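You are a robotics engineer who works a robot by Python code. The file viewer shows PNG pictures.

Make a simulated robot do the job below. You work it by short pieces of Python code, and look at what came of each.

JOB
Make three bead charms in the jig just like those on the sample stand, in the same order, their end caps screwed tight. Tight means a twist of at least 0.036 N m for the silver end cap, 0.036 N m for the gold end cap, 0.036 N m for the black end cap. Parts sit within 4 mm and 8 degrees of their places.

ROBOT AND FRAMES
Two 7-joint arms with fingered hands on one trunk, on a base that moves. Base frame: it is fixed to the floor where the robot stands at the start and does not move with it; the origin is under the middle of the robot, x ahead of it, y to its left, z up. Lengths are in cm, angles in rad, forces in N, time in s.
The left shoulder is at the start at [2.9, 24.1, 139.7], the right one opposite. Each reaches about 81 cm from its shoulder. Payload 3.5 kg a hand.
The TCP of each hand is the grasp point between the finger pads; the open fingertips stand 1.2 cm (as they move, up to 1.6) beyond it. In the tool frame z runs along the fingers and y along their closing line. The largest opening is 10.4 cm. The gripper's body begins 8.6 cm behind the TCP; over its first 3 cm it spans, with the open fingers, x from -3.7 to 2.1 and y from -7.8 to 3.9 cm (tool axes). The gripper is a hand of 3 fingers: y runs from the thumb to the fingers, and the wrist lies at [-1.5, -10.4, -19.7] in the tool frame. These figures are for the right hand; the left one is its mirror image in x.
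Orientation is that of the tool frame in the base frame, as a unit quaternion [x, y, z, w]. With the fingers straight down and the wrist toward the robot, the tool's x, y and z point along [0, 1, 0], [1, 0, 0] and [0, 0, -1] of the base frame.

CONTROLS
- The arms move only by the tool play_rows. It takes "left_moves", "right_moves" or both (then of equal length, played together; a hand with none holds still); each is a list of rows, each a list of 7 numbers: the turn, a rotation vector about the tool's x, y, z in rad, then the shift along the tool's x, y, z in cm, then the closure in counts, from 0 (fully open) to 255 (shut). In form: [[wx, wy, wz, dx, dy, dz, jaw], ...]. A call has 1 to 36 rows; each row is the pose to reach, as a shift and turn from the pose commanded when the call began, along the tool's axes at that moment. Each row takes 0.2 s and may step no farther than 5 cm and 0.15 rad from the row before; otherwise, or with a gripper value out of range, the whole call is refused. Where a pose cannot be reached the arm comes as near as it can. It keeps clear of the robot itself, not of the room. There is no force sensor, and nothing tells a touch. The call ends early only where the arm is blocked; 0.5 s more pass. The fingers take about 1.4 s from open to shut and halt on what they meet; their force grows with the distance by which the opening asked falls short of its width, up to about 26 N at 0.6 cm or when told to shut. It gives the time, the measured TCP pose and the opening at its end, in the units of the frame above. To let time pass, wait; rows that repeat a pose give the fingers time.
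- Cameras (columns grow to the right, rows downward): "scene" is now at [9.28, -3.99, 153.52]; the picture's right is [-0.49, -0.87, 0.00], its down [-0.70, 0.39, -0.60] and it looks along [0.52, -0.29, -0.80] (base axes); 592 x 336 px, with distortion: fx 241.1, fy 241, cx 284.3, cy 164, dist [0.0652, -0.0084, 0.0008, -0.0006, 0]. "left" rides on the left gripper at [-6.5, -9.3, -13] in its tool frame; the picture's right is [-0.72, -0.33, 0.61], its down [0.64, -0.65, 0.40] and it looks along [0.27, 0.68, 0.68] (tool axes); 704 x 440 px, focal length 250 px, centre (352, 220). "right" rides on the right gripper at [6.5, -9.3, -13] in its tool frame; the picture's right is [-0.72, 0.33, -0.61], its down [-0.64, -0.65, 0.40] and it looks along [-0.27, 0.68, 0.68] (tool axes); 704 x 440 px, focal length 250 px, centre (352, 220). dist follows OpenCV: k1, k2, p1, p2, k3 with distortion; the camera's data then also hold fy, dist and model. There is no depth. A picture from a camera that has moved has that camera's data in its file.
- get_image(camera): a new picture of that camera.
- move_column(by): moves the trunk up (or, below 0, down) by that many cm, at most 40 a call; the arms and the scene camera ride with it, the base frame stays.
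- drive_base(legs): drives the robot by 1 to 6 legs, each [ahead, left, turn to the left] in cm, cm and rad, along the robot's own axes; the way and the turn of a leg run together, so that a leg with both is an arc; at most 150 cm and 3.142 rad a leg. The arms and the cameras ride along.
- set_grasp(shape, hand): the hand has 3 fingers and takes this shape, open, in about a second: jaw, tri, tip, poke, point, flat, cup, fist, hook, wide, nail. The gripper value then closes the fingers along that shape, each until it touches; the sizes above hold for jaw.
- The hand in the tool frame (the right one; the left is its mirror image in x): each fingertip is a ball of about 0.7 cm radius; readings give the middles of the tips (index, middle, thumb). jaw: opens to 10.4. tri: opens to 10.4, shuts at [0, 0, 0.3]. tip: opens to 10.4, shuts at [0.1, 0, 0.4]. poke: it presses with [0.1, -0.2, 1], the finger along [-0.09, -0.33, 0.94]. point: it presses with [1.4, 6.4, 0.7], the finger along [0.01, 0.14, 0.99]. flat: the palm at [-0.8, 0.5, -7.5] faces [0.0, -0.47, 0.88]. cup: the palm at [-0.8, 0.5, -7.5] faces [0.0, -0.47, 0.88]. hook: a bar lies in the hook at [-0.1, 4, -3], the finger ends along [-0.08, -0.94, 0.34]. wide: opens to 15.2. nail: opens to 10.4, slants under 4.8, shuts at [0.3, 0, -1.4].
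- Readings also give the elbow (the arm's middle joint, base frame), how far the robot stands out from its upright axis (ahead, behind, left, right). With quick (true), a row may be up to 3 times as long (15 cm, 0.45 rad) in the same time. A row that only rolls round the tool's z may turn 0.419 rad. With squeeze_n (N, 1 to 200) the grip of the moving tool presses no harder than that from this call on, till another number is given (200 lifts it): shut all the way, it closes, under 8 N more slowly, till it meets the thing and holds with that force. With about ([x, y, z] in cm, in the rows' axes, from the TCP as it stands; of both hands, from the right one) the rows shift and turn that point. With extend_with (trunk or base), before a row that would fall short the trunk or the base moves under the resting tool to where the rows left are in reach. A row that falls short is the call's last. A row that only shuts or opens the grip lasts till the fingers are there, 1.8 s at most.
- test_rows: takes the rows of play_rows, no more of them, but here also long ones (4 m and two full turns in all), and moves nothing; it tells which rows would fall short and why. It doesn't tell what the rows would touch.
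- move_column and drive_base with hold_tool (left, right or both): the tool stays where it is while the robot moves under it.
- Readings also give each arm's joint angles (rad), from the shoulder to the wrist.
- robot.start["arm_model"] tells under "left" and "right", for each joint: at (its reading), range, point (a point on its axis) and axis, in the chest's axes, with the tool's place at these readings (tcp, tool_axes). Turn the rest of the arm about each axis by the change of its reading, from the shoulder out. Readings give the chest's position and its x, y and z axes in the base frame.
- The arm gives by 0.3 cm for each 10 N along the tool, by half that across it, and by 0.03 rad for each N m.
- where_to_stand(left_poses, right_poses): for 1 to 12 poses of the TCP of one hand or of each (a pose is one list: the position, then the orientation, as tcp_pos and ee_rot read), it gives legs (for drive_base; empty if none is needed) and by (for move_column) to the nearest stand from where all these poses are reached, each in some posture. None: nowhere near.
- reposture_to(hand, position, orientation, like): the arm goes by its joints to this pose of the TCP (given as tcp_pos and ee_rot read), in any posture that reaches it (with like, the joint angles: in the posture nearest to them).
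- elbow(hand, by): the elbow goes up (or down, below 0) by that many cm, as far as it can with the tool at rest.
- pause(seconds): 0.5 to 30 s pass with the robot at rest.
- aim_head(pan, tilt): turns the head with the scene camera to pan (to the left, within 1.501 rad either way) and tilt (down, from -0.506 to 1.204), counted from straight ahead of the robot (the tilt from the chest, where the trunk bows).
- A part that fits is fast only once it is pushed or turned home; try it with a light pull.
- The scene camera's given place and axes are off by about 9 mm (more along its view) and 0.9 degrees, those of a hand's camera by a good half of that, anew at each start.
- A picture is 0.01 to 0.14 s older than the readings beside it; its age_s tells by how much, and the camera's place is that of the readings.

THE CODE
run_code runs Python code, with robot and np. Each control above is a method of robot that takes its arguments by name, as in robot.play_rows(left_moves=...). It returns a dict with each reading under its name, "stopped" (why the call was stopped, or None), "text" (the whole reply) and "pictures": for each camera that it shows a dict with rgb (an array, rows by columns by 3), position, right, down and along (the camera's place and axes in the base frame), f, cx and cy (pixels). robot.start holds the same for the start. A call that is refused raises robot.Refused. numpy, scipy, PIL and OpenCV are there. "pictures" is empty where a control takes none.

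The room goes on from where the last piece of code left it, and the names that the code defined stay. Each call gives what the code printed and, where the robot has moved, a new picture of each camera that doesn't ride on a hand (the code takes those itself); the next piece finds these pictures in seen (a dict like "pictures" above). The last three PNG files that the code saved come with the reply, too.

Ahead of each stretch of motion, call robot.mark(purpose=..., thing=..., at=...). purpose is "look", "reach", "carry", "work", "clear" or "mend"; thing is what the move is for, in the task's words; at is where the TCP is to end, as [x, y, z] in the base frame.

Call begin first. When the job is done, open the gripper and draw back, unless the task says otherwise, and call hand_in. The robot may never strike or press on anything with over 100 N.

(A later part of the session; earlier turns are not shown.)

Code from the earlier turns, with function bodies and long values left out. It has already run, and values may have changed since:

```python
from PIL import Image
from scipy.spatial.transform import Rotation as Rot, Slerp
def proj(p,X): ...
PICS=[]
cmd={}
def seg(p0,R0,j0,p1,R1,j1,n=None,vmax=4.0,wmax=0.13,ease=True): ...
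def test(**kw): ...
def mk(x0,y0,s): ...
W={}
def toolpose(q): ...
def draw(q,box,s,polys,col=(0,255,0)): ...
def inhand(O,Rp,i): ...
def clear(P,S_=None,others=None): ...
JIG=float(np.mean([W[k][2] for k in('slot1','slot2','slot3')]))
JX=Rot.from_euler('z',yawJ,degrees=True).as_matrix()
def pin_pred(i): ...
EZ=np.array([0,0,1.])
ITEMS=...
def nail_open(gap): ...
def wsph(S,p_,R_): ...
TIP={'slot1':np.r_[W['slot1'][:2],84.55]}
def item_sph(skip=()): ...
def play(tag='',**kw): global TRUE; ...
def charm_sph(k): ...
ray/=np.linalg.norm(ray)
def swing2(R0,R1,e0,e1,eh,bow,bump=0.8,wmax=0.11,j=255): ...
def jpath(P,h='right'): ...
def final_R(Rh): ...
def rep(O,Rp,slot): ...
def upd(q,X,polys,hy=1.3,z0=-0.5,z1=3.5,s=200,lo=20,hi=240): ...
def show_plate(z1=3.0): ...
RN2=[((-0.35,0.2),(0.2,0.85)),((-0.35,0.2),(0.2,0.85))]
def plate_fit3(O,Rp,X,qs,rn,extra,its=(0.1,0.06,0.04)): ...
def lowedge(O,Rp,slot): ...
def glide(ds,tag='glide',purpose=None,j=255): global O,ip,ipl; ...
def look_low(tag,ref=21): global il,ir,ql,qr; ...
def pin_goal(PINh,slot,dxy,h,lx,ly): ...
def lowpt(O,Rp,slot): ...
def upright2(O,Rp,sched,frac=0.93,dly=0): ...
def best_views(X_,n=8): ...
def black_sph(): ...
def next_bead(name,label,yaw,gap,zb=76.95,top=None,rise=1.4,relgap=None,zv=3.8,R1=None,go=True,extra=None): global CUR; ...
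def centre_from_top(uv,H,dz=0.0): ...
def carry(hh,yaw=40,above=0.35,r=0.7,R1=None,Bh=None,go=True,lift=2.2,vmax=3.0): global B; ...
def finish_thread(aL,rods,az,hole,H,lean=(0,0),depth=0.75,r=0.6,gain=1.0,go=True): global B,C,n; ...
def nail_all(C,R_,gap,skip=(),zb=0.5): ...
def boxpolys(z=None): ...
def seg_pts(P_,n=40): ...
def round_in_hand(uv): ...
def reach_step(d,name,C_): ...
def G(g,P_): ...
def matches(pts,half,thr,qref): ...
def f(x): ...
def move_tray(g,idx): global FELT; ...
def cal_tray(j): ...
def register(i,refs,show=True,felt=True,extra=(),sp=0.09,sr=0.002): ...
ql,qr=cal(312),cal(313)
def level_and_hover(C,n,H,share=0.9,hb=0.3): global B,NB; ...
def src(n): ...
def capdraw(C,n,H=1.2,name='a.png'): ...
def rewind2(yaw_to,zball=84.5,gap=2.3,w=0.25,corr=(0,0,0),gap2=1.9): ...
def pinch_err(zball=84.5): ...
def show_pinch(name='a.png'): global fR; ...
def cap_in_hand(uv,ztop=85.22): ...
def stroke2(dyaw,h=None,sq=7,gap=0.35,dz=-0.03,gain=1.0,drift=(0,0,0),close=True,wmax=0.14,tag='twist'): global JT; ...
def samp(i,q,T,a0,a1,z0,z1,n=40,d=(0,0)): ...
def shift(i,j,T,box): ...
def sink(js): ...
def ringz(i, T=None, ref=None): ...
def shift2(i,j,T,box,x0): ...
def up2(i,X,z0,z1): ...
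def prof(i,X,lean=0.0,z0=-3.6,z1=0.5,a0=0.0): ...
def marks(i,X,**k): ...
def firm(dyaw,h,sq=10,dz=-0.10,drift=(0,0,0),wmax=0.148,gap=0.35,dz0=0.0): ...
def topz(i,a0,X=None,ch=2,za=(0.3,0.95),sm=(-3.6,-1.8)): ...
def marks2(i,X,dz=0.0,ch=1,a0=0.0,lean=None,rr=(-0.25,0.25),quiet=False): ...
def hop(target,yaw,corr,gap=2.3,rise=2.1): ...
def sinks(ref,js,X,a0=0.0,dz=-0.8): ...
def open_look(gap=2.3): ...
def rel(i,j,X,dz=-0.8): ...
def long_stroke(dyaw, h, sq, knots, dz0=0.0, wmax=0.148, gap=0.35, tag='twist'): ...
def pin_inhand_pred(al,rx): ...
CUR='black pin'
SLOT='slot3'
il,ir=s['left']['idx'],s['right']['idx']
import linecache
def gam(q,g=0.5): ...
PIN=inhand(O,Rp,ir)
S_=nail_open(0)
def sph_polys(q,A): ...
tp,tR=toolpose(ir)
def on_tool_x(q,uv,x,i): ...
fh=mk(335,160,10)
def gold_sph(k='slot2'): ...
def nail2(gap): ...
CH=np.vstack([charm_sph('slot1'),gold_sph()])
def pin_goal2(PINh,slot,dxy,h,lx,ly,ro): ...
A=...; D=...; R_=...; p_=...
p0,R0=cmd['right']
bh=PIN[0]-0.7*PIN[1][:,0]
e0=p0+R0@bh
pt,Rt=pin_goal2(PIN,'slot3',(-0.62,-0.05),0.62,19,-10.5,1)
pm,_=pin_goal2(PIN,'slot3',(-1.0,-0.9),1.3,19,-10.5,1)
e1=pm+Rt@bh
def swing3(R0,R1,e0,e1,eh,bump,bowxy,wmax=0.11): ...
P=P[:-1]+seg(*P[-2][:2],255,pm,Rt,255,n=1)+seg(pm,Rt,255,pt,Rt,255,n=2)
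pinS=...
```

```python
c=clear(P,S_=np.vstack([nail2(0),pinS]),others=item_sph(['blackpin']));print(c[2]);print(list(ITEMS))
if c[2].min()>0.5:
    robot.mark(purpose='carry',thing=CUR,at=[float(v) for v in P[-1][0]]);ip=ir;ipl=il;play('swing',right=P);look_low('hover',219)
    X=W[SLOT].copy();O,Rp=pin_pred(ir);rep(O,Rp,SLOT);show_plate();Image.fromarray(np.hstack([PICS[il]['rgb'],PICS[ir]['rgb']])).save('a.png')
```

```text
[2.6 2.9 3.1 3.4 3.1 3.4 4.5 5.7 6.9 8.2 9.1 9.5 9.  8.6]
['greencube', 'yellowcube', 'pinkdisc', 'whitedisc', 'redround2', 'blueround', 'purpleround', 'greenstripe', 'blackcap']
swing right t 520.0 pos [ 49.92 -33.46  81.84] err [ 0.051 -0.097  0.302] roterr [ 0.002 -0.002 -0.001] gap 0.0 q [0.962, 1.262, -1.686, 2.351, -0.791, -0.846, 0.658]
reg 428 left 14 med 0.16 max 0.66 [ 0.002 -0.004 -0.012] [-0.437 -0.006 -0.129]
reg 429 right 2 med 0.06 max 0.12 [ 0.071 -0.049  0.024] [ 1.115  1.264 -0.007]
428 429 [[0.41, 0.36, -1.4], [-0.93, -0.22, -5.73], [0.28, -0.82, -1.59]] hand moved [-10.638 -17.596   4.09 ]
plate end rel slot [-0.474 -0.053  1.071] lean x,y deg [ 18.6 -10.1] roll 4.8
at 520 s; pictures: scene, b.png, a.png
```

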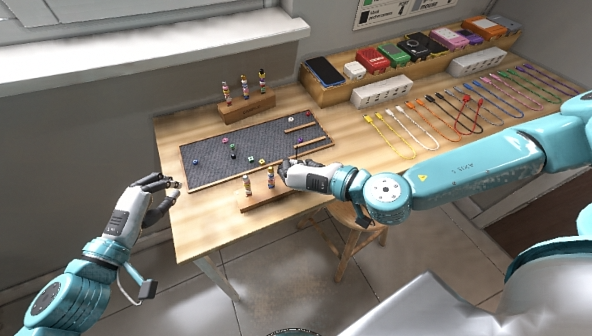

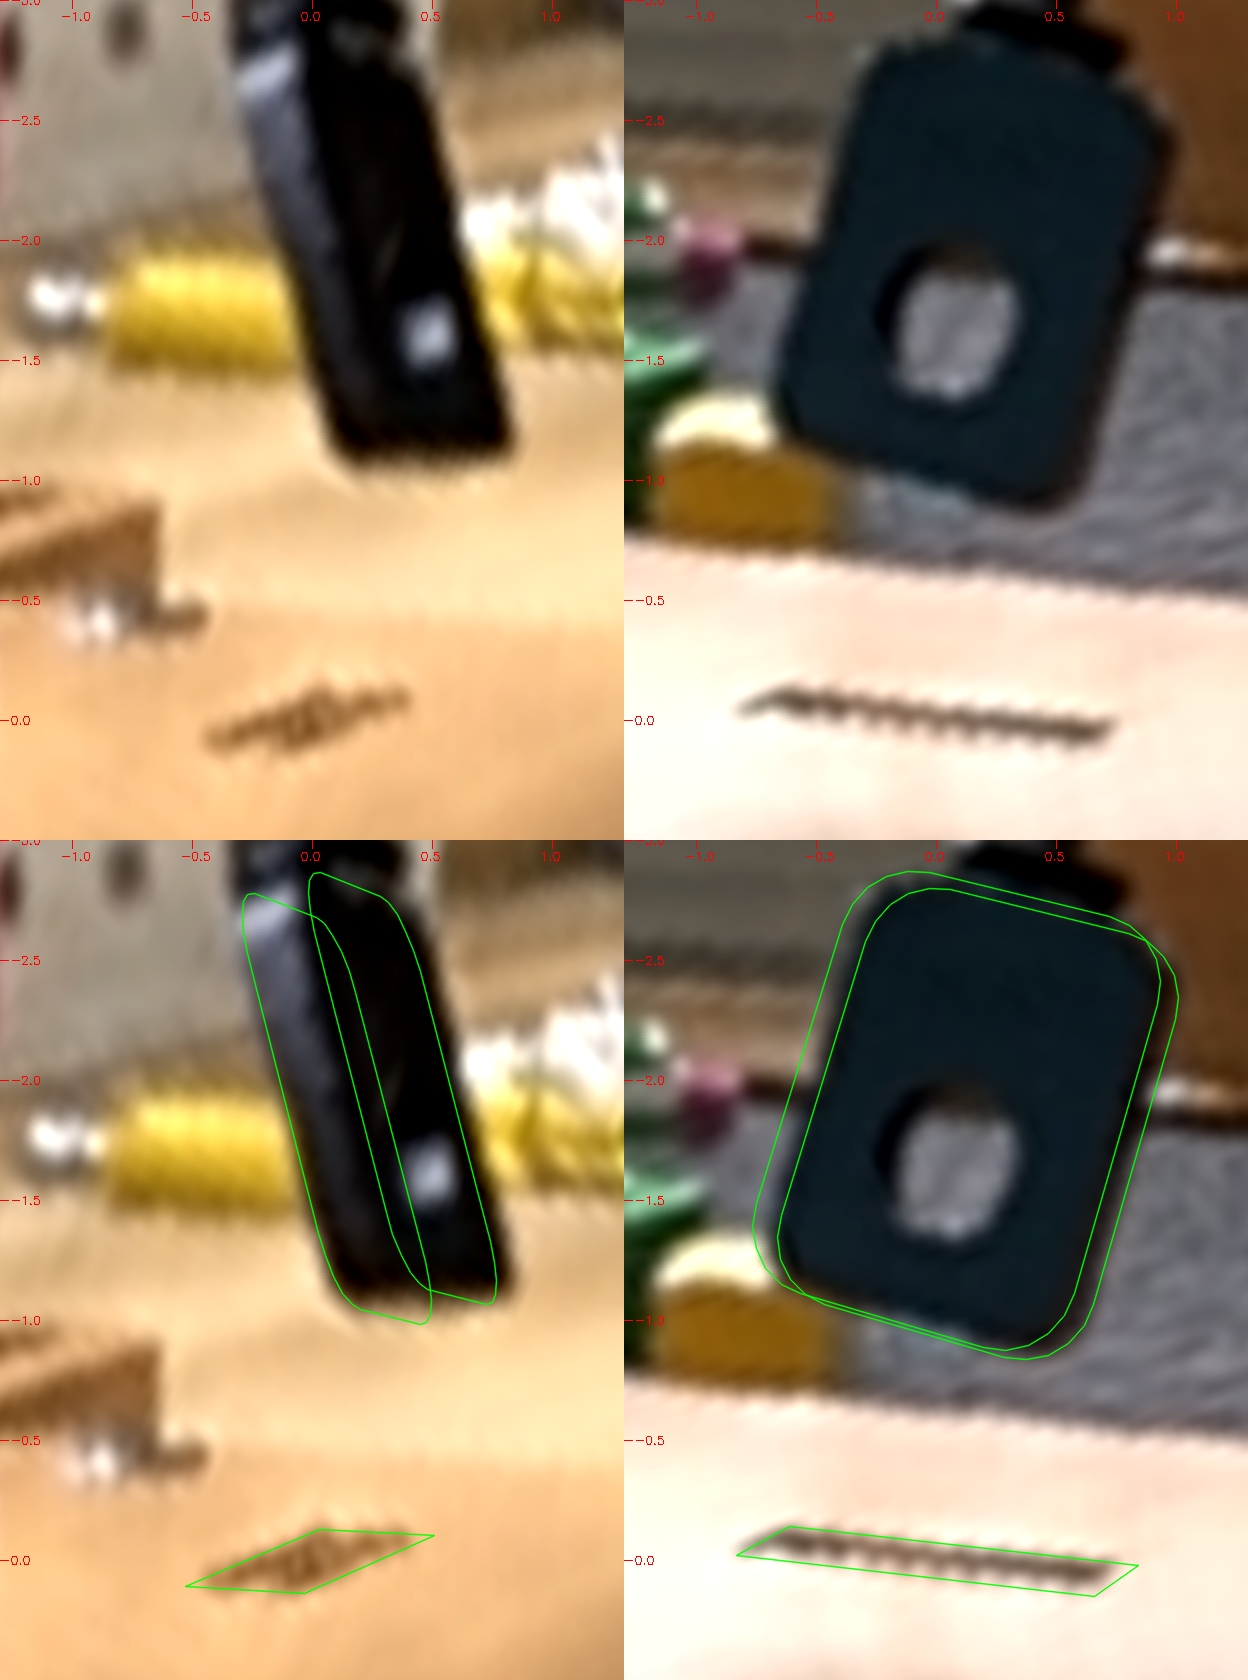

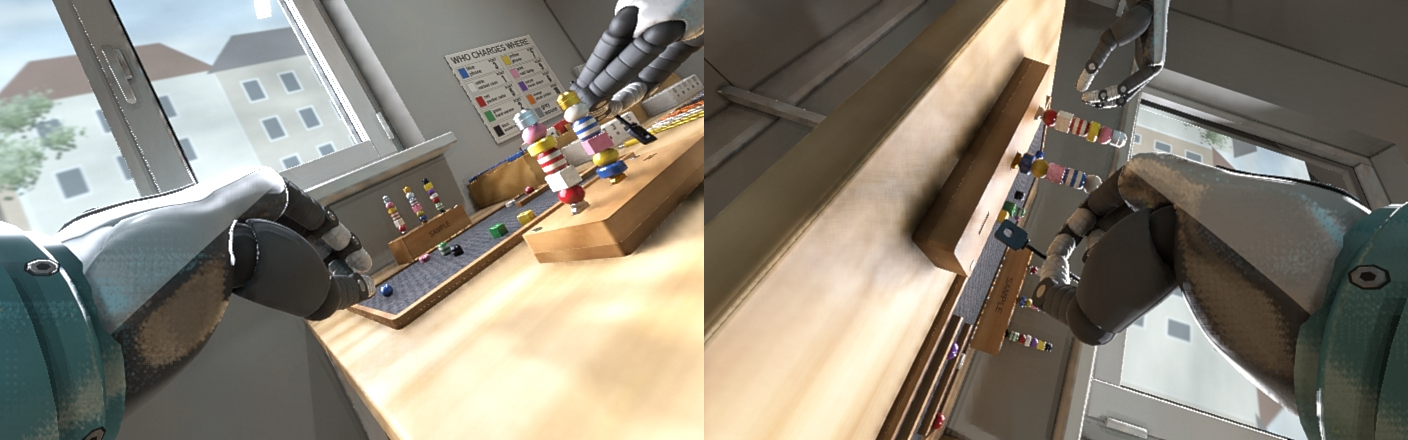

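```python
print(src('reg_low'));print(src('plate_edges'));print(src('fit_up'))
Image.fromarray(np.hstack([upd(gam(q,0.7),X,[],s=200,z1=5.0) for q in(ql,qr)])).save('b.png')
```

```text
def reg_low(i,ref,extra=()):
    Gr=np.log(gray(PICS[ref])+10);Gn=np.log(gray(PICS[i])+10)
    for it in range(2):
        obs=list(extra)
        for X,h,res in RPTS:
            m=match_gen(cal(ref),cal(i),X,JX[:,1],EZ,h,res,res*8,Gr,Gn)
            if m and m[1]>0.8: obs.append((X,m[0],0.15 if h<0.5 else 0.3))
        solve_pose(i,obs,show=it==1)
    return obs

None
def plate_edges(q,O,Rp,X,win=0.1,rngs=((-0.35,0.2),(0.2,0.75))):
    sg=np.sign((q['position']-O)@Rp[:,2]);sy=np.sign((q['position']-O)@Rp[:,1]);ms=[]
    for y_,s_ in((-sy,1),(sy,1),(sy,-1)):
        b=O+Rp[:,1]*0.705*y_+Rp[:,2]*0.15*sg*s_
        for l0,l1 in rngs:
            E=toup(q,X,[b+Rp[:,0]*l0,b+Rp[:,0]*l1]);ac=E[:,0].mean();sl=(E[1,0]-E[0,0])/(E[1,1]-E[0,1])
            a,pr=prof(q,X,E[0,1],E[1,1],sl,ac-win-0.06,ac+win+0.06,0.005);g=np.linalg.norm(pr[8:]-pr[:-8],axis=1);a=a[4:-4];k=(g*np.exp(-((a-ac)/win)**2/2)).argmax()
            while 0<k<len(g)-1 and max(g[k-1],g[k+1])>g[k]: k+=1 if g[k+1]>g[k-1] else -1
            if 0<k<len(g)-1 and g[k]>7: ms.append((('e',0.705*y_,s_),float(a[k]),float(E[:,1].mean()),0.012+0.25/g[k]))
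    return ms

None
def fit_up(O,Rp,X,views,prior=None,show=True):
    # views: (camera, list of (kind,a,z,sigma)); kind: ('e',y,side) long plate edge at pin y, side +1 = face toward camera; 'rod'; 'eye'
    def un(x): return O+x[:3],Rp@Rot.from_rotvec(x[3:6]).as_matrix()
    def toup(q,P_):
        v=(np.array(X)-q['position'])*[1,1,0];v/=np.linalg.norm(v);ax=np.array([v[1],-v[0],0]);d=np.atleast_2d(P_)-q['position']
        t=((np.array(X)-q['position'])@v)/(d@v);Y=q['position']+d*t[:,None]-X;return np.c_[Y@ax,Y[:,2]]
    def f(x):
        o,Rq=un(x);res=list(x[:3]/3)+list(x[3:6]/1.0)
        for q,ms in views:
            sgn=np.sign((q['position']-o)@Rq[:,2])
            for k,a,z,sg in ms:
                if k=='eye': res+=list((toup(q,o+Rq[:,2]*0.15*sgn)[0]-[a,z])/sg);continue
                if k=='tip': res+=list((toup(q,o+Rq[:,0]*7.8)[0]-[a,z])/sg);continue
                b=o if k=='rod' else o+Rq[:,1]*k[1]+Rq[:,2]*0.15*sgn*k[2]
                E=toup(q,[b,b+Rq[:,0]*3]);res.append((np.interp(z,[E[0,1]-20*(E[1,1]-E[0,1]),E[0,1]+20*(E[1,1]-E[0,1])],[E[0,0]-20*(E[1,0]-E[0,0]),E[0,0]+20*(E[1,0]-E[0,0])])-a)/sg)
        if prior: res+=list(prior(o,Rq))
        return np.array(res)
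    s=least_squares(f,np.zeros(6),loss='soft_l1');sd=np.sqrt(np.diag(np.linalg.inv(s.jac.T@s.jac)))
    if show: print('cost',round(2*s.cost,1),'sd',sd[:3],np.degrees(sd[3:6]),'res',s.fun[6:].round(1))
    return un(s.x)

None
at 520 s; pictures: b.png
```

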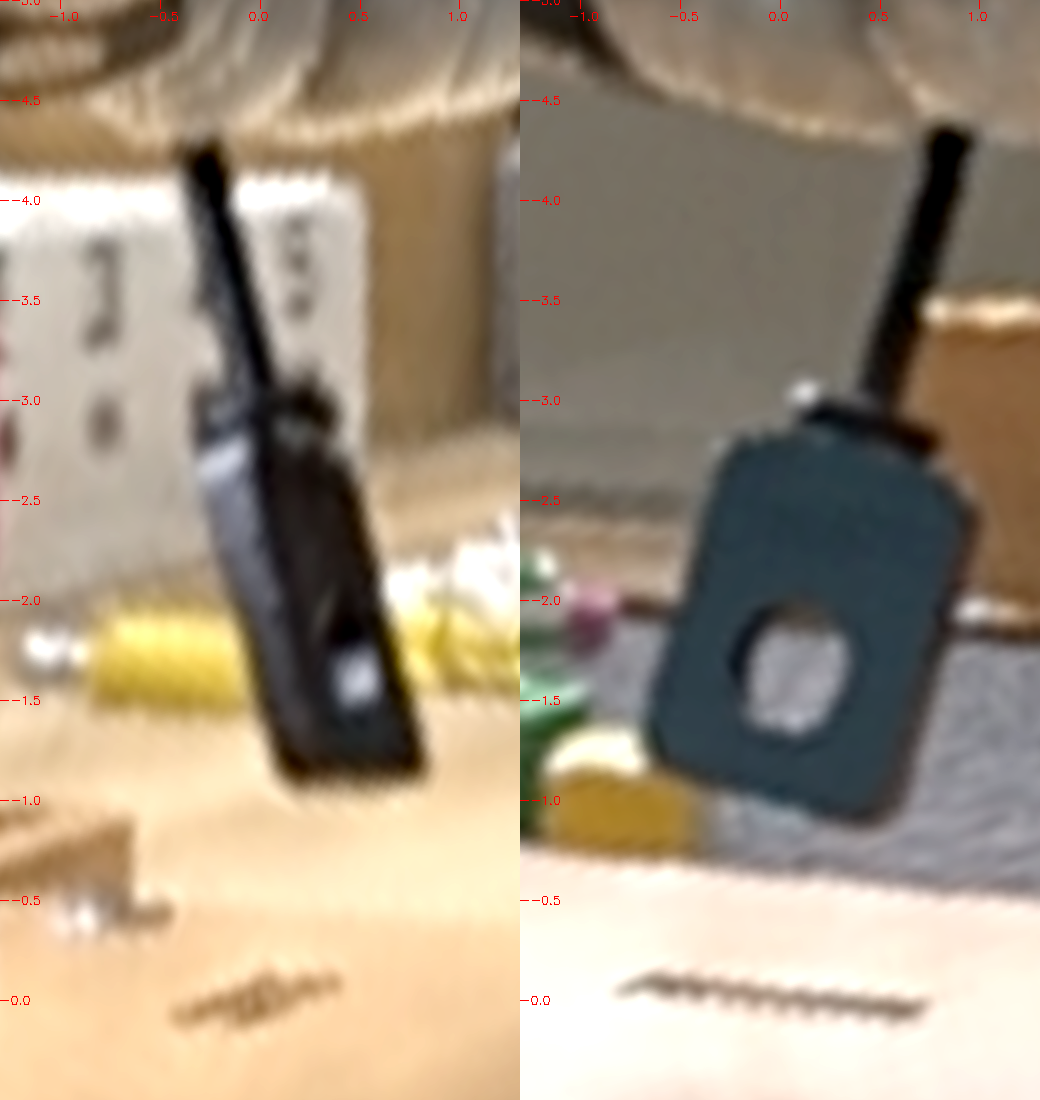

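```python
O,Rp=plate_fit3(O,Rp,X,[ql,qr],RN2,[[('eye',0.45,1.68,0.06),('rod',-0.29,4.15,0.025),('rod',-0.06,3.2,0.025)],[('eye',0.06,1.67,0.02),('rod',0.83,4.2,0.02),('rod',0.535,3.15,0.02)]],its=(0.07,0.05,0.04));rep(O,Rp,SLOT);lowedge(O,Rp,SLOT);lowpt(O,Rp,SLOT);show_plate();print(inhand(O,Rp,ir))
```

```text
Traceback (most recent call last):
  File "code412", line 1, in <module>
    O,Rp=plate_fit3(O,Rp,X,[ql,qr],RN2,[[('eye',0.45,1.68,0.06),('rod',-0.29,4.15,0.025),('rod',-0.06,3.2,0.025)],[('eye',0.06,1.67,0.02),('rod',0.83,4.2,0.02),('rod',0.535,3.15,0.02)]],its=(0.07,0.05,0.04));rep(O,Rp,SLOT);lowedge(O,Rp,SLOT);lowpt(O,Rp,SLOT);show_plate();print(inhand(O,Rp,ir))
         ~~~~~~~~~~^^^^^^^^^^^^^^^^^^^^^^^^^^^^^^^^^^^^^^^^^^^^^^^^^^^^^^^^^^^^^^^^^^^^^^^^^^^^^^^^^^^^^^^^^^^^^^^^^^^^^^^^^^^^^^^^^^^^^^^^^^^^^^^^^^^^^^^^^^^^^^^^^^^^^^^^^^^^^^^^^^^^^^^^^^^^^^^^^^^^^^^^^^^^
  File "code227", line 5, in plate_fit3
    vs=[(q,plate_edges(q,O,Rp,X,win=w_,rngs=rn[k])+extra[k]) for k,q in enumerate(qs)]
           ~~~~~~~~~~~^^^^^^^^^^^^^^^^^^^^^^^^^^^^
  File "code198", line 7, in plate_edges
    a,pr=prof(q,X,E[0,1],E[1,1],sl,ac-win-0.06,ac+win+0.06,0.005);g=np.linalg.norm(pr[8:]-pr[:-8],axis=1);a=a[4:-4];k=(g*np.exp(-((a-ac)/win)**2/2)).argmax()
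         ~~~~^^^^^^^^^^^^^^^^^^^^^^^^^^^^^^^^^^^^^^^^^^^^^^^^^^^^
TypeError: prof() takes from 2 to 6 positional arguments but 8 were given
at 520 s; pictures: none, as the robot has not moved
```

```python
import re
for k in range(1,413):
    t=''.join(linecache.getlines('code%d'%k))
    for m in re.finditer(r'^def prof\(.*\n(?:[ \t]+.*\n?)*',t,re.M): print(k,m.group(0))
# list all names defined twice with other signatures
defs={}
for k in range(1,413):
    t=''.join(linecache.getlines('code%d'%k))
    for m in re.finditer(r'^def (\w+)\((.*?)\):',t,re.M): defs.setdefault(m.group(1),[]).append((k,m.group(2)))
for n,v in defs.items():
    if len(v)>1 and v[-1][0]>255: print(n,v)
    if not callable(globals().get(n)): print('NOT CALLABLE',n,v)
```

```text
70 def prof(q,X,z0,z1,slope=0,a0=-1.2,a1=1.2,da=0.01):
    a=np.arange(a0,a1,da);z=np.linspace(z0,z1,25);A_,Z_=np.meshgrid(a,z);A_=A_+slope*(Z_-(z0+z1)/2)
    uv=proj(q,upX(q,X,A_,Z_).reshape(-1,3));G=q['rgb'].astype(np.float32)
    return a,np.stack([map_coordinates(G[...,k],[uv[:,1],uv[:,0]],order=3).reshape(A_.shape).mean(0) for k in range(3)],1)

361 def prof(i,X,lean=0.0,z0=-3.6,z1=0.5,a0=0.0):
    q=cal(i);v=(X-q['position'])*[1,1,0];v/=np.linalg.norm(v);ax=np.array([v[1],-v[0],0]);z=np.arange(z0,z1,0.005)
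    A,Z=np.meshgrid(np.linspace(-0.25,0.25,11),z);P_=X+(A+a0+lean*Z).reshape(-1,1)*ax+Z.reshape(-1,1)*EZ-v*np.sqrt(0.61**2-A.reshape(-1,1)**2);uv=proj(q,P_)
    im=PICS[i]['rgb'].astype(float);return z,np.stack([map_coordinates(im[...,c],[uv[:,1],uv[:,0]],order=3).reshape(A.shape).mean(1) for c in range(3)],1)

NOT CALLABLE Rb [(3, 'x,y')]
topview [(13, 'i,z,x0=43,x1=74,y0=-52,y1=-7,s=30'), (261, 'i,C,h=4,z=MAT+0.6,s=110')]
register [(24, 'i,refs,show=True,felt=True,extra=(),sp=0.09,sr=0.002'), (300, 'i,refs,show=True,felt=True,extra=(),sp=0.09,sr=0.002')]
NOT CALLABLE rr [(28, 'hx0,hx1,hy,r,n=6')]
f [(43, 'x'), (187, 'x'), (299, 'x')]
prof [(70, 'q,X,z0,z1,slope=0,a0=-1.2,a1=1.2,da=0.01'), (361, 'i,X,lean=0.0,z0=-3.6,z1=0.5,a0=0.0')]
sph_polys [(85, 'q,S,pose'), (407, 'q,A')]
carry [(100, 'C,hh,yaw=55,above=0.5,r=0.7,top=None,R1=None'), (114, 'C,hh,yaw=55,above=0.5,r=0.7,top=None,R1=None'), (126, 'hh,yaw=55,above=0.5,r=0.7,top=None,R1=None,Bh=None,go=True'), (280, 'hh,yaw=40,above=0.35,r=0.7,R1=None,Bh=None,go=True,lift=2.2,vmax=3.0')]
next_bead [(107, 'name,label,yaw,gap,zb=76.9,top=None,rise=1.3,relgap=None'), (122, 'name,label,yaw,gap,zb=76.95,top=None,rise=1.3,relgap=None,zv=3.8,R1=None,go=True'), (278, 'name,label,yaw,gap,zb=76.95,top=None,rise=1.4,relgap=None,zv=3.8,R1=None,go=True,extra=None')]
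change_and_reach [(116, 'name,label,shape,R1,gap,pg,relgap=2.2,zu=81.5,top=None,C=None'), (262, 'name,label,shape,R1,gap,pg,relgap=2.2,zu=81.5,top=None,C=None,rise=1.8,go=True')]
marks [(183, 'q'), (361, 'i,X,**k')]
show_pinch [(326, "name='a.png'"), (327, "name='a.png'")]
at 520 s; pictures: none, as the robot has not moved
```

```python
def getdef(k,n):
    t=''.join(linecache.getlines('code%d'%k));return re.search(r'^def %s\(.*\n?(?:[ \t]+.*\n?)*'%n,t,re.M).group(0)
exec(getdef(70,'prof').replace('def prof(','def prof70('));exec(getdef(198,'plate_edges').replace('prof(','prof70('))
sph_polys_w=sph_polys;exec(getdef(85,'sph_polys'))
users=[n for n,v in defs.items() if callable(globals().get(n)) and re.search(r'\bprof\(',getdef(v[-1][0],n)) and v[-1][0]<361];print(users)
O,Rp=plate_fit3(O,Rp,X,[ql,qr],RN2,[[('eye',0.45,1.68,0.06),('rod',-0.29,4.15,0.025),('rod',-0.06,3.2,0.025)],[('eye',0.06,1.67,0.02),('rod',0.83,4.2,0.02),('rod',0.535,3.15,0.02)]],its=(0.07,0.05,0.04));rep(O,Rp,SLOT);lowedge(O,Rp,SLOT);lowpt(O,Rp,SLOT);show_plate();print(inhand(O,Rp,ir))
```

```text
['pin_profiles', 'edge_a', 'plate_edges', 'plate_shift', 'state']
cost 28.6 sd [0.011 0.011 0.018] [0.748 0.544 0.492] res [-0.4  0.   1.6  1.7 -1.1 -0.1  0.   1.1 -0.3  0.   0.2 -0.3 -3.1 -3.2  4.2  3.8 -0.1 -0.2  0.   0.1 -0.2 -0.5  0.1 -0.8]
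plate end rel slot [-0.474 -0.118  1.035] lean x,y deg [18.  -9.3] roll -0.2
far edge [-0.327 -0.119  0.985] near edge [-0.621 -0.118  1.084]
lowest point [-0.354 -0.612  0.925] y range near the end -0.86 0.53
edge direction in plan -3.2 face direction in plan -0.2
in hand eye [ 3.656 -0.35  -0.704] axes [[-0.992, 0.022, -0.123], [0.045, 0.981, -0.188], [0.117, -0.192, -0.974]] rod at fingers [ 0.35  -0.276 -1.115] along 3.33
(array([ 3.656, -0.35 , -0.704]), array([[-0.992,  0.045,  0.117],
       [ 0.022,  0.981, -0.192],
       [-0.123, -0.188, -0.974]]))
at 520 s; pictures: b.png
```

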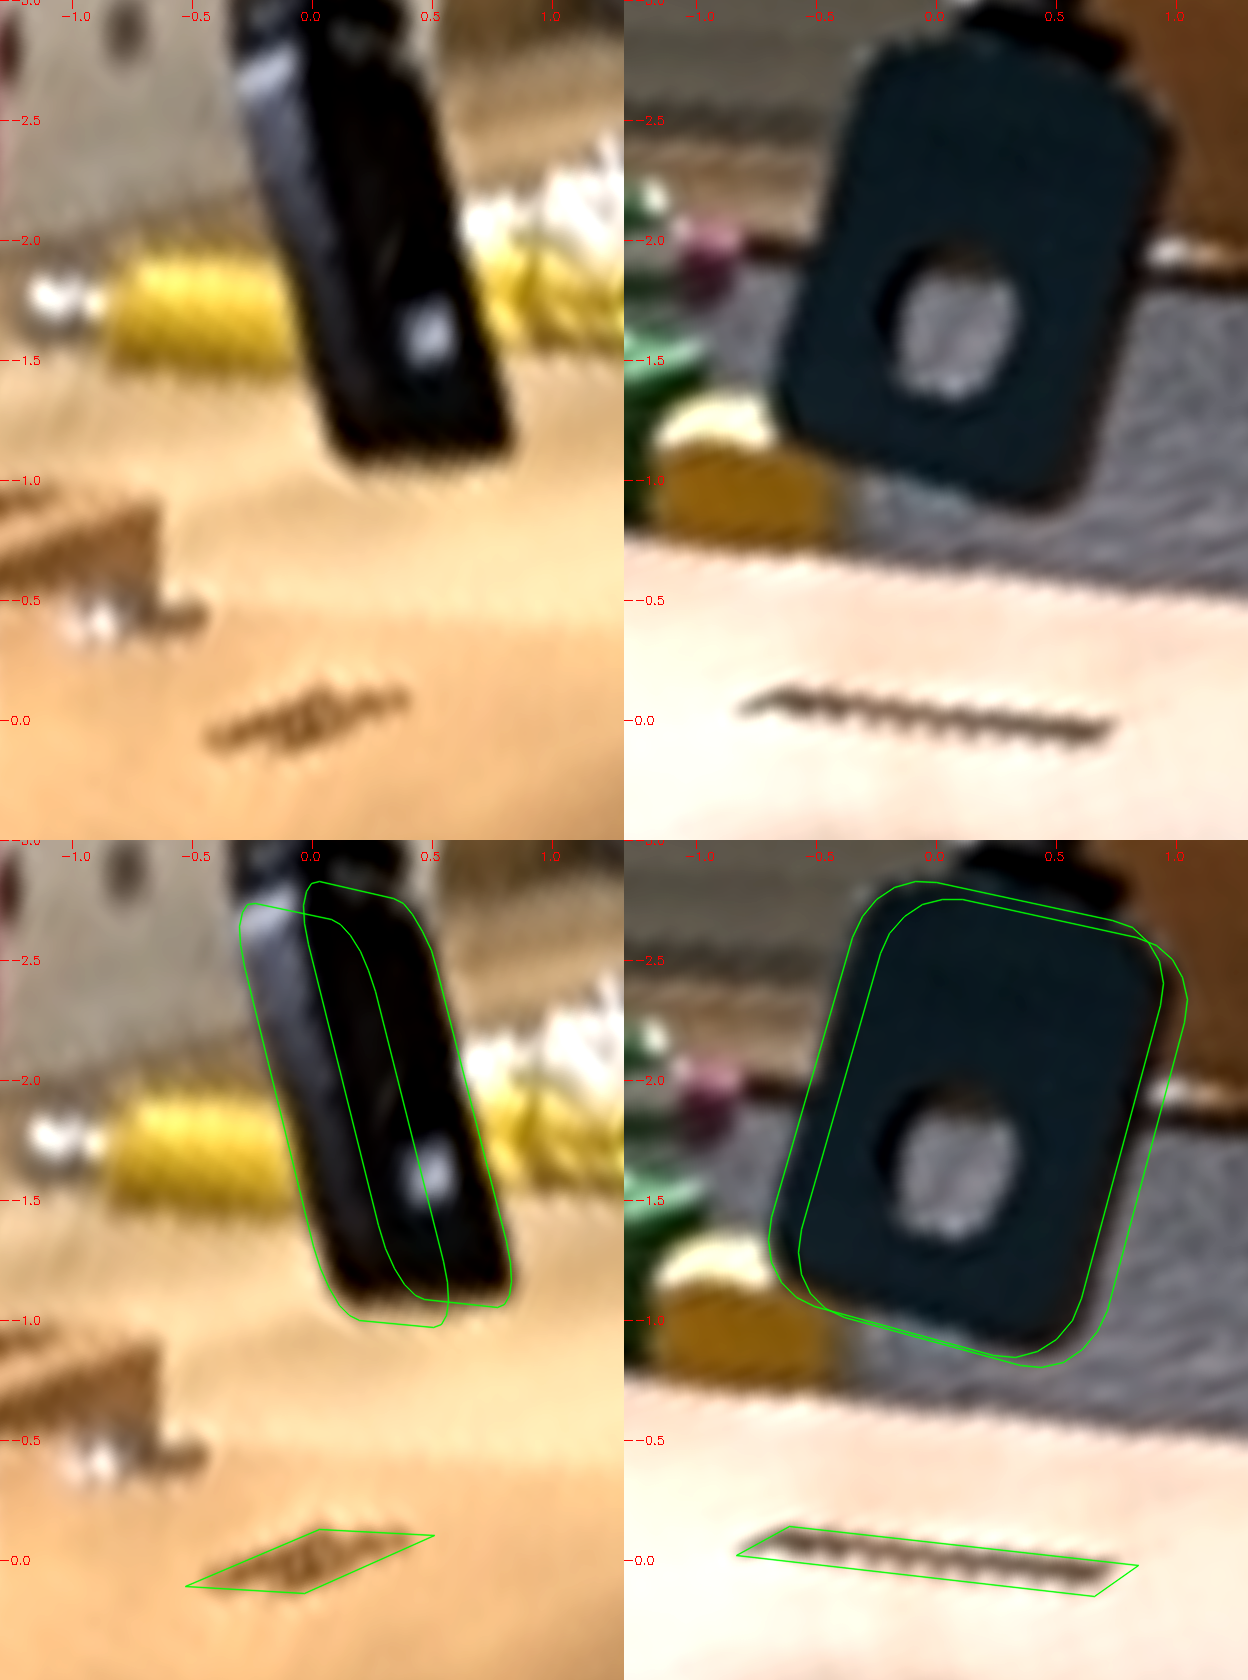

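```python
def glide_r(ds,rv,tag='glide'):
    global O,Rp,ip,ipl
    p0,R0=cmd['right'];ip=ir;ipl=il;tp,tR=toolpose(ir);b=O-0.7*Rp[:,0];bh_=tR.T@(b-tp);b0=p0+R0@bh_;P=[]
    for k,d in enumerate(ds):
        dR=Rot.from_rotvec(JX@np.radians(rv)*min(1,(k+1)/max(1,len(ds)-1))).as_matrix();P.append((b0+JX@np.array(d)-dR@R0@bh_,dR@R0,255))
    print(clear(P,S_=nail2(0),others=CH)[2])
    robot.mark(purpose='carry',thing=CUR,at=[float(v) for v in P[-1][0]]);play(tag,right=P)
PIN=inhand(O,Rp,ir)
glide_r([(0.03,0.06,-0.33),(0.11,0.12,-0.6),(0.22,0.15,-0.75)],(0,0,2.5));look_low('glide',429);O,Rp=pin_pred(ir);rep(O,Rp,SLOT);lowpt(O,Rp,SLOT);show_plate()
```

```text
in hand eye [ 3.656 -0.35  -0.704] axes [[-0.992, 0.022, -0.123], [0.045, 0.981, -0.188], [0.117, -0.192, -0.974]] rod at fingers [ 0.35  -0.276 -1.115] along 3.33
[0.6 0.6 0.5]
glide right t 520.8 pos [ 50.12 -33.35  81.19] err [-0.018 -0.219  0.402] roterr [ 0.003 -0.002 -0.   ] gap 0.0 q [0.956, 1.264, -1.684, 2.314, -0.838, -0.782, 0.695]
reg 430 left 14 med 0.08 max 0.49 [ 0.011 -0.011 -0.009] [-0.328  0.076 -0.194]
reg 431 right 3 med 0.09 max 0.17 [ 0.029  0.002 -0.048] [-0.438  0.072  0.375]
430 431 [[0.41, 0.36, -1.4], [-0.93, -0.22, -5.73], [0.28, -0.82, -1.59]] hand moved [ 0.193  0.286 -0.718]
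plate end rel slot [-0.303  0.058  0.314] lean x,y deg [18.3 -8.4] roll 2.2
lowest point [-0.163 -0.431  0.205] y range near the end -0.69 0.72
edge direction in plan -0.7 face direction in plan 2.2
at 521 s; pictures: scene, b.png
```

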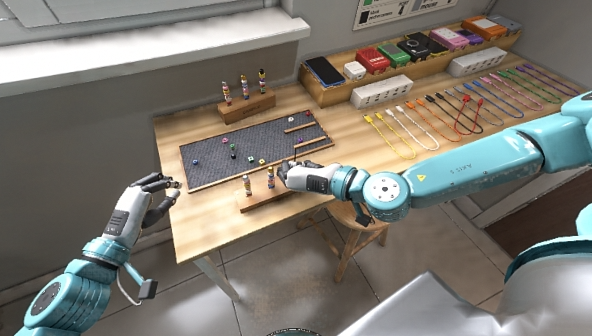

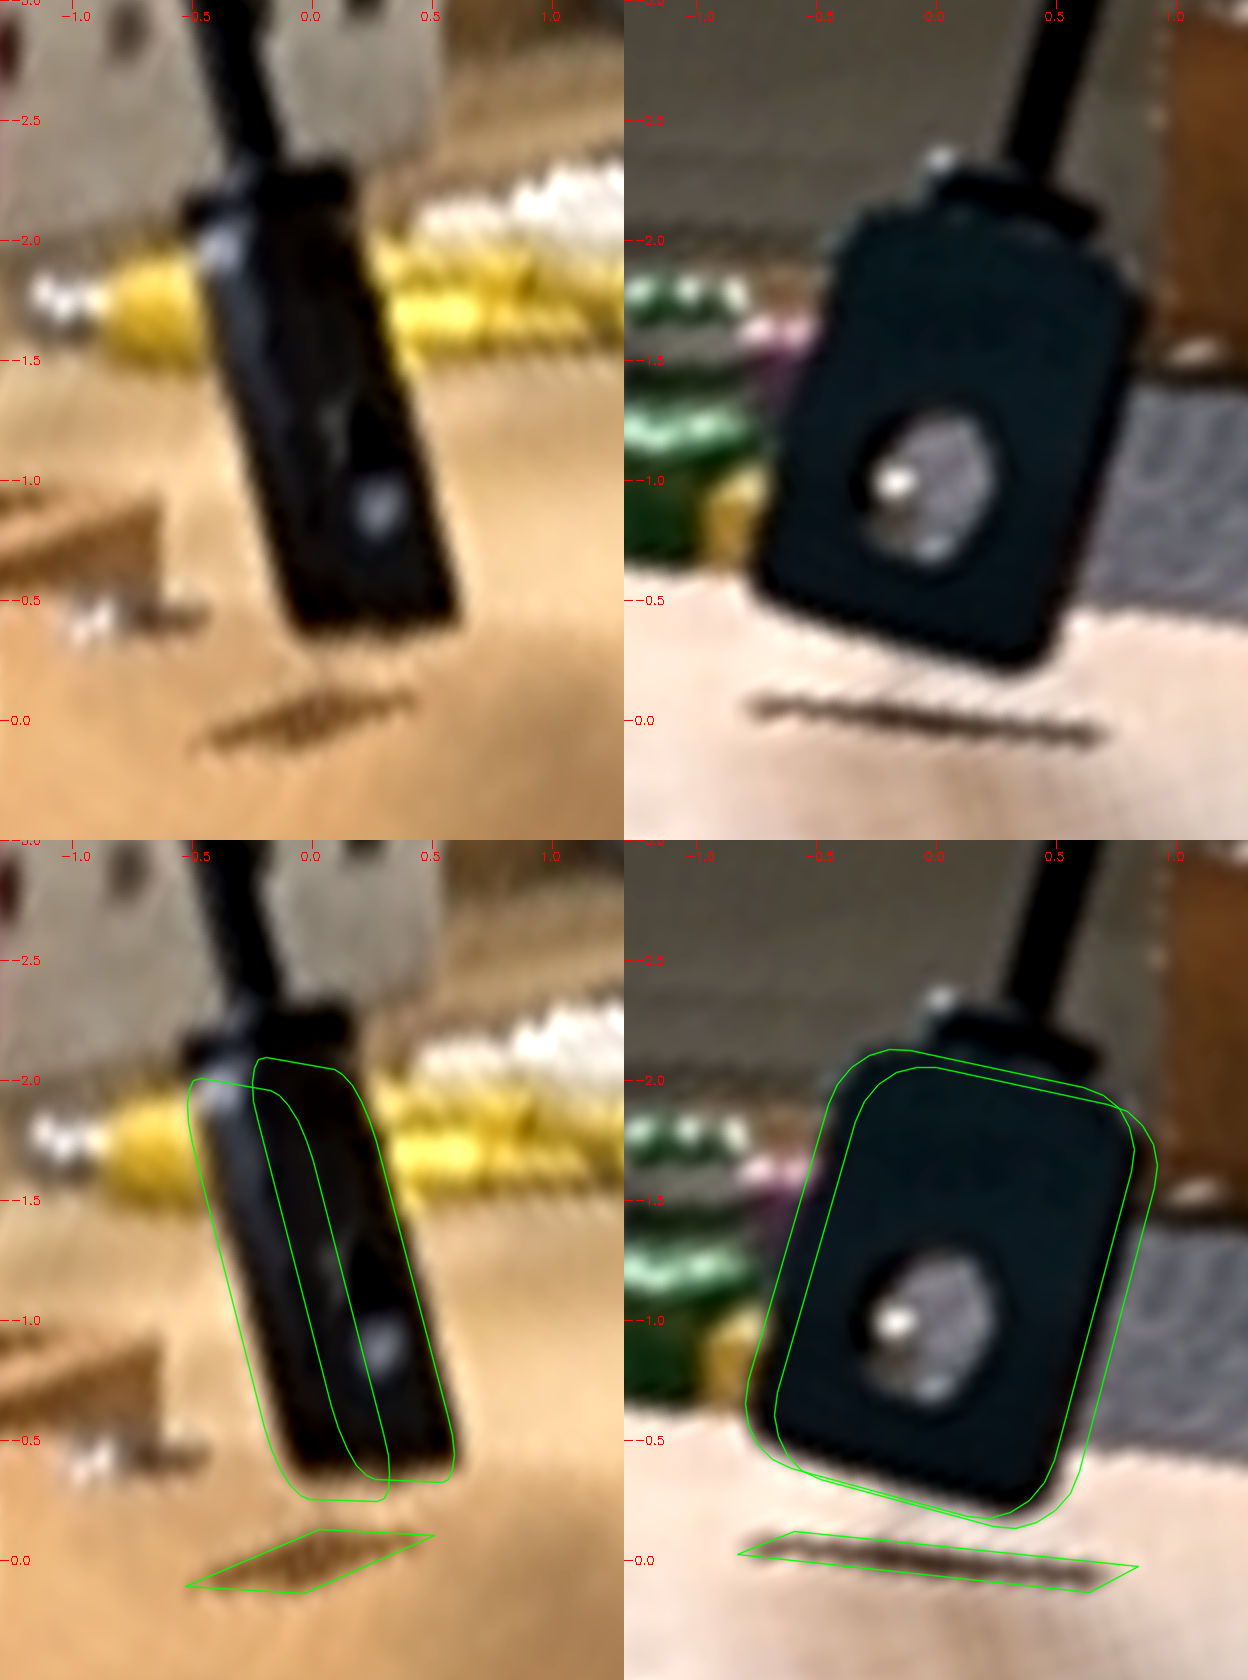

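```python
O,Rp=plate_fit3(O,Rp,X,[ql,qr],RN2,[[('eye',0.25,0.99,0.06),('rod',-0.37,2.85,0.025)],[('eye',-0.04,0.975,0.02),('rod',0.52,2.85,0.02)]],its=(0.07,0.05,0.04));rep(O,Rp,SLOT);lp=lowpt(O,Rp,SLOT);PIN=inhand(O,Rp,ir)
d=np.array([0.25-lp[0],0.0,-0.31-lp[2]]);print(d)
if 0.3<d[0]<0.5 and -0.6<d[2]<-0.45:
    Oa=O.copy();glide([d*[0.33,0,0.38],d*[0.72,0,0.75],d]);look_low('glide',431);O,Rp=pin_pred(ir);rep(O,Rp,SLOT);lowpt(O,Rp,SLOT);show_plate()
```

```text
cost 19.1 sd [0.01  0.014 0.018] [0.643 0.697 0.741] res [ 0.  -0.3  3.2 -0.3  0.1  0.2  0.4 -0.2  1.  -0.5 -1.8 -2.5  4.4  0.7 -0.2  0.1 -0.  -0.2  0.   0.2]
plate end rel slot [-0.332  0.008  0.307] lean x,y deg [18.4 -7.3] roll 2.8
lowest point [-0.189 -0.387  0.204] y range near the end -0.74 0.67
edge direction in plan 0.1 face direction in plan 2.8
in hand eye [ 3.666 -0.392 -0.721] axes [[-0.991, 0.042, -0.125], [0.066, 0.979, -0.195], [0.115, -0.201, -0.973]] rod at fingers [ 0.35  -0.253 -1.141] along 3.34
[ 0.439  0.    -0.514]
glide right t 521.7 pos [ 50.53 -33.18  80.66] err [-0.045 -0.005  0.386] roterr [ 0.004 -0.001  0.   ] gap 0.0 q [0.955, 1.246, -1.681, 2.286, -0.843, -0.775, 0.703]
reg 432 left 14 med 0.1 max 0.53 [ 0.001 -0.007 -0.015] [-0.358  0.067 -0.152]
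reg 433 right 5 med 0.15 max 0.18 [-0.095 -0.08  -0.028] [ 1.212 -0.26  -1.245]
432 433 [[0.41, 0.36, -1.4], [-0.93, -0.22, -5.73], [0.28, -0.82, -1.59]] hand moved [ 0.465  0.112 -0.504]
plate end rel slot [ 0.136  0.12  -0.199] lean x,y deg [18.4 -7.4] roll 2.9
lowest point [ 0.279 -0.274 -0.302] y range near the end -0.62 0.79
edge direction in plan 0.2 face direction in plan 2.9
at 522 s; pictures: scene, b.png
```

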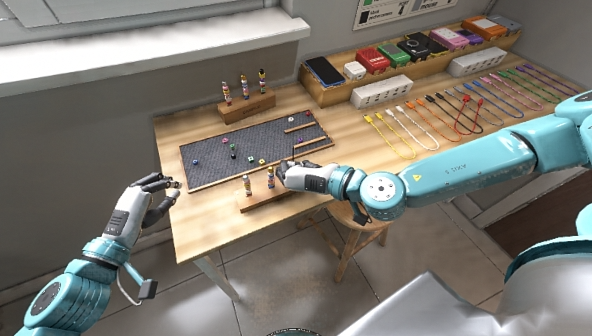

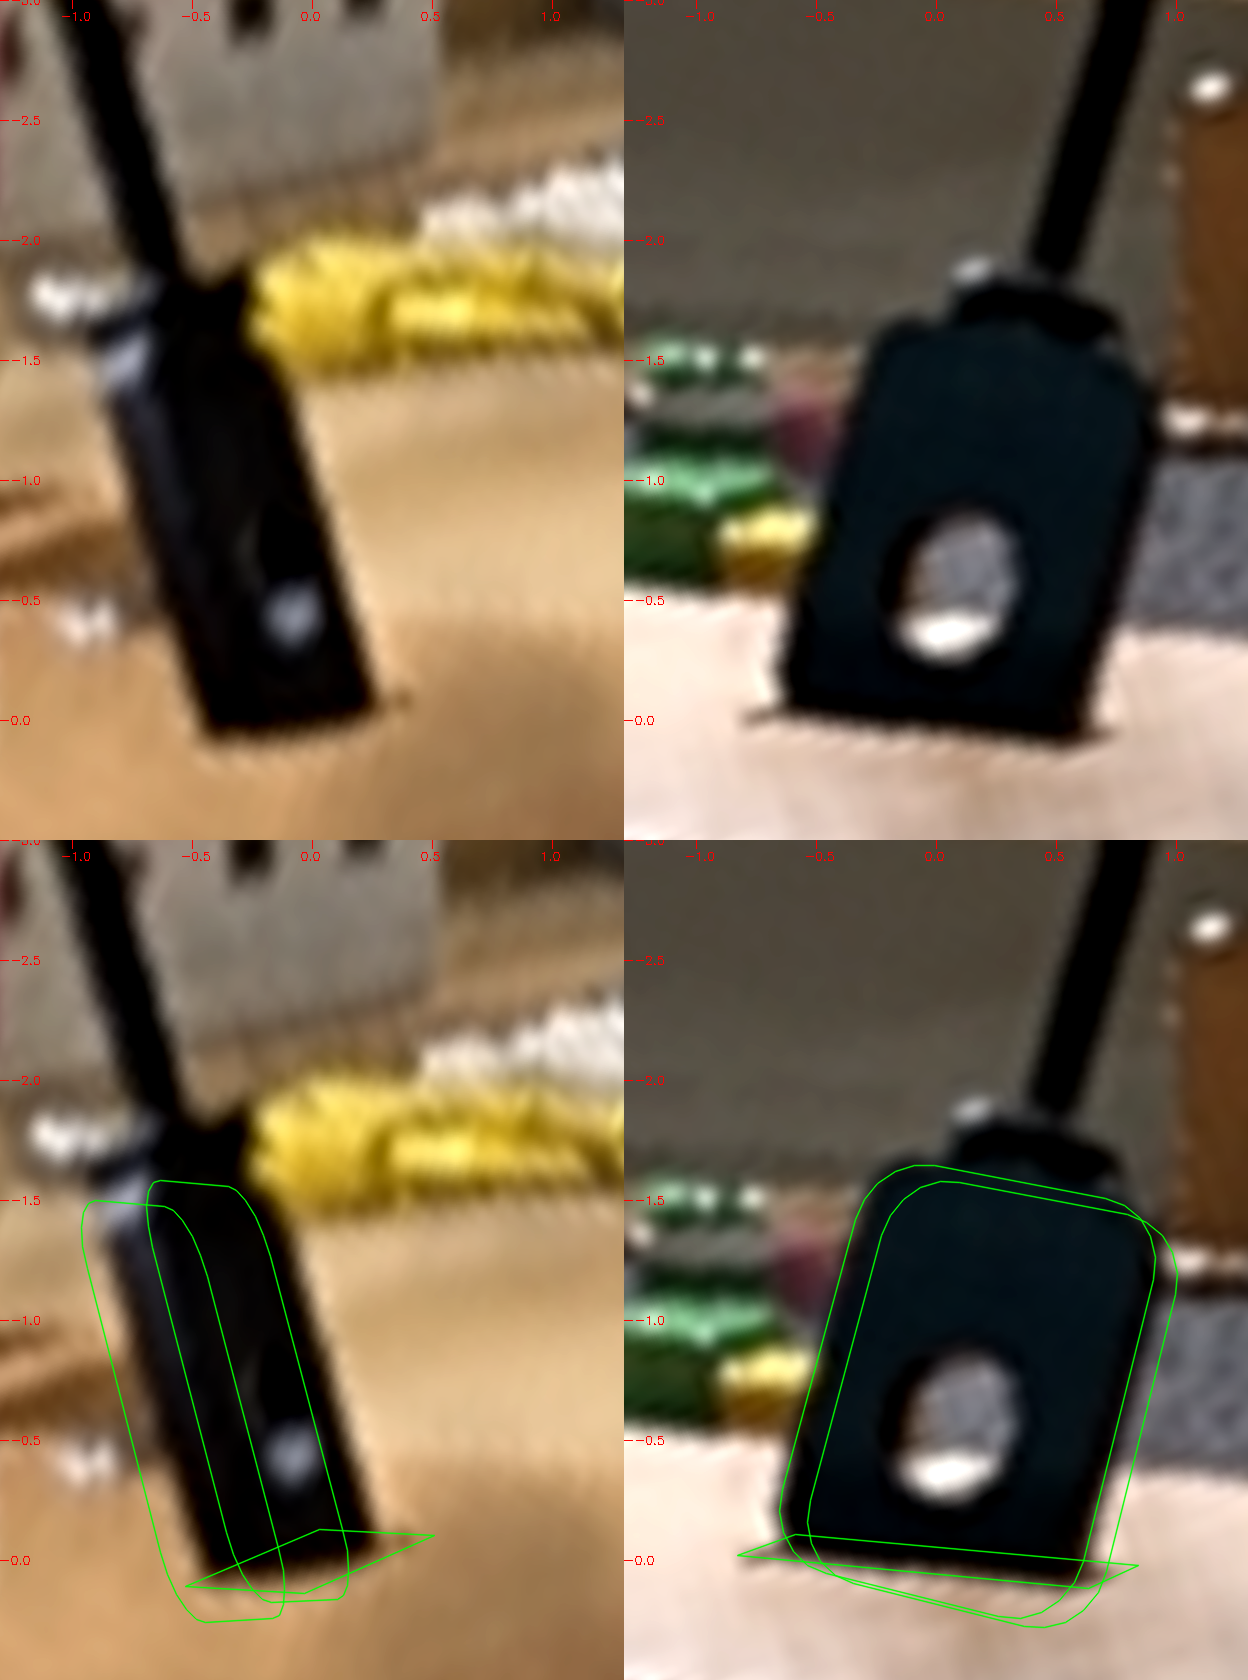

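```python
O,Rp=plate_fit3(O+JX@np.array([-0.1,0.0,0.01]),Rot.from_rotvec(JX@np.radians([0,1.5,0])).as_matrix()@Rp,X,[ql,qr],[((-0.15,0.3),(0.3,0.85))]*2,[[('eye',-0.12,0.55,0.05),('rod',-0.95,2.85,0.02),('rod',-0.7,2.0,0.02)],[('eye',0.07,0.57,0.02),('rod',0.775,2.85,0.015)]],its=(0.06,0.04,0.04));rep(O,Rp,SLOT);lowpt(O,Rp,SLOT);show_plate()
PIN=inhand(O,Rp,ir);P=upright2(O,Rp,[(16.5,0.21),(12.5,0.27),(9,0.35),(6,0.46),(4,0.58)],dly=-2.5);print(clear(P,S_=nail2(0),others=CH));test(right=P)
```

```text
cost 27.8 sd [0.011 0.011 0.017] [0.701 0.48  0.463] res [ 0.  -0.7  2.6 -0.3 -0.   0.4  0.3 -0.2  0.4  0.1 -0.1 -3.2 -2.7  4.9  4.2 -0.1 -0.   0.   0.2  0.   0.3 -0.1]
plate end rel slot [-0.004  0.075 -0.145] lean x,y deg [20.9 -7.4] roll 2.6
lowest point [ 0.133 -0.32  -0.254] y range near the end -0.67 0.74
edge direction in plan -0.5 face direction in plan 2.6
in hand eye [ 3.666 -0.453 -0.831] axes [[-0.996, 0.048, -0.079], [0.062, 0.981, -0.184], [0.068, -0.188, -0.98]] rod at fingers [ 0.35  -0.294 -1.093] along 3.33
[[ 2.2  2.2  2.1  1.9  1.8]
 [20.1 20.2 20.2 20.3 20.3]
 [ 0.5  0.5  0.5  0.6  0.7]]
every row is in reach
right fingertips at the last pose, as now bent (base frame): [[48.2, -32.4, 80.7], [44.2, -32.1, 82.7], [47.7, -33.4, 80.7]]
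at 522 s; pictures: scene, b.png
```

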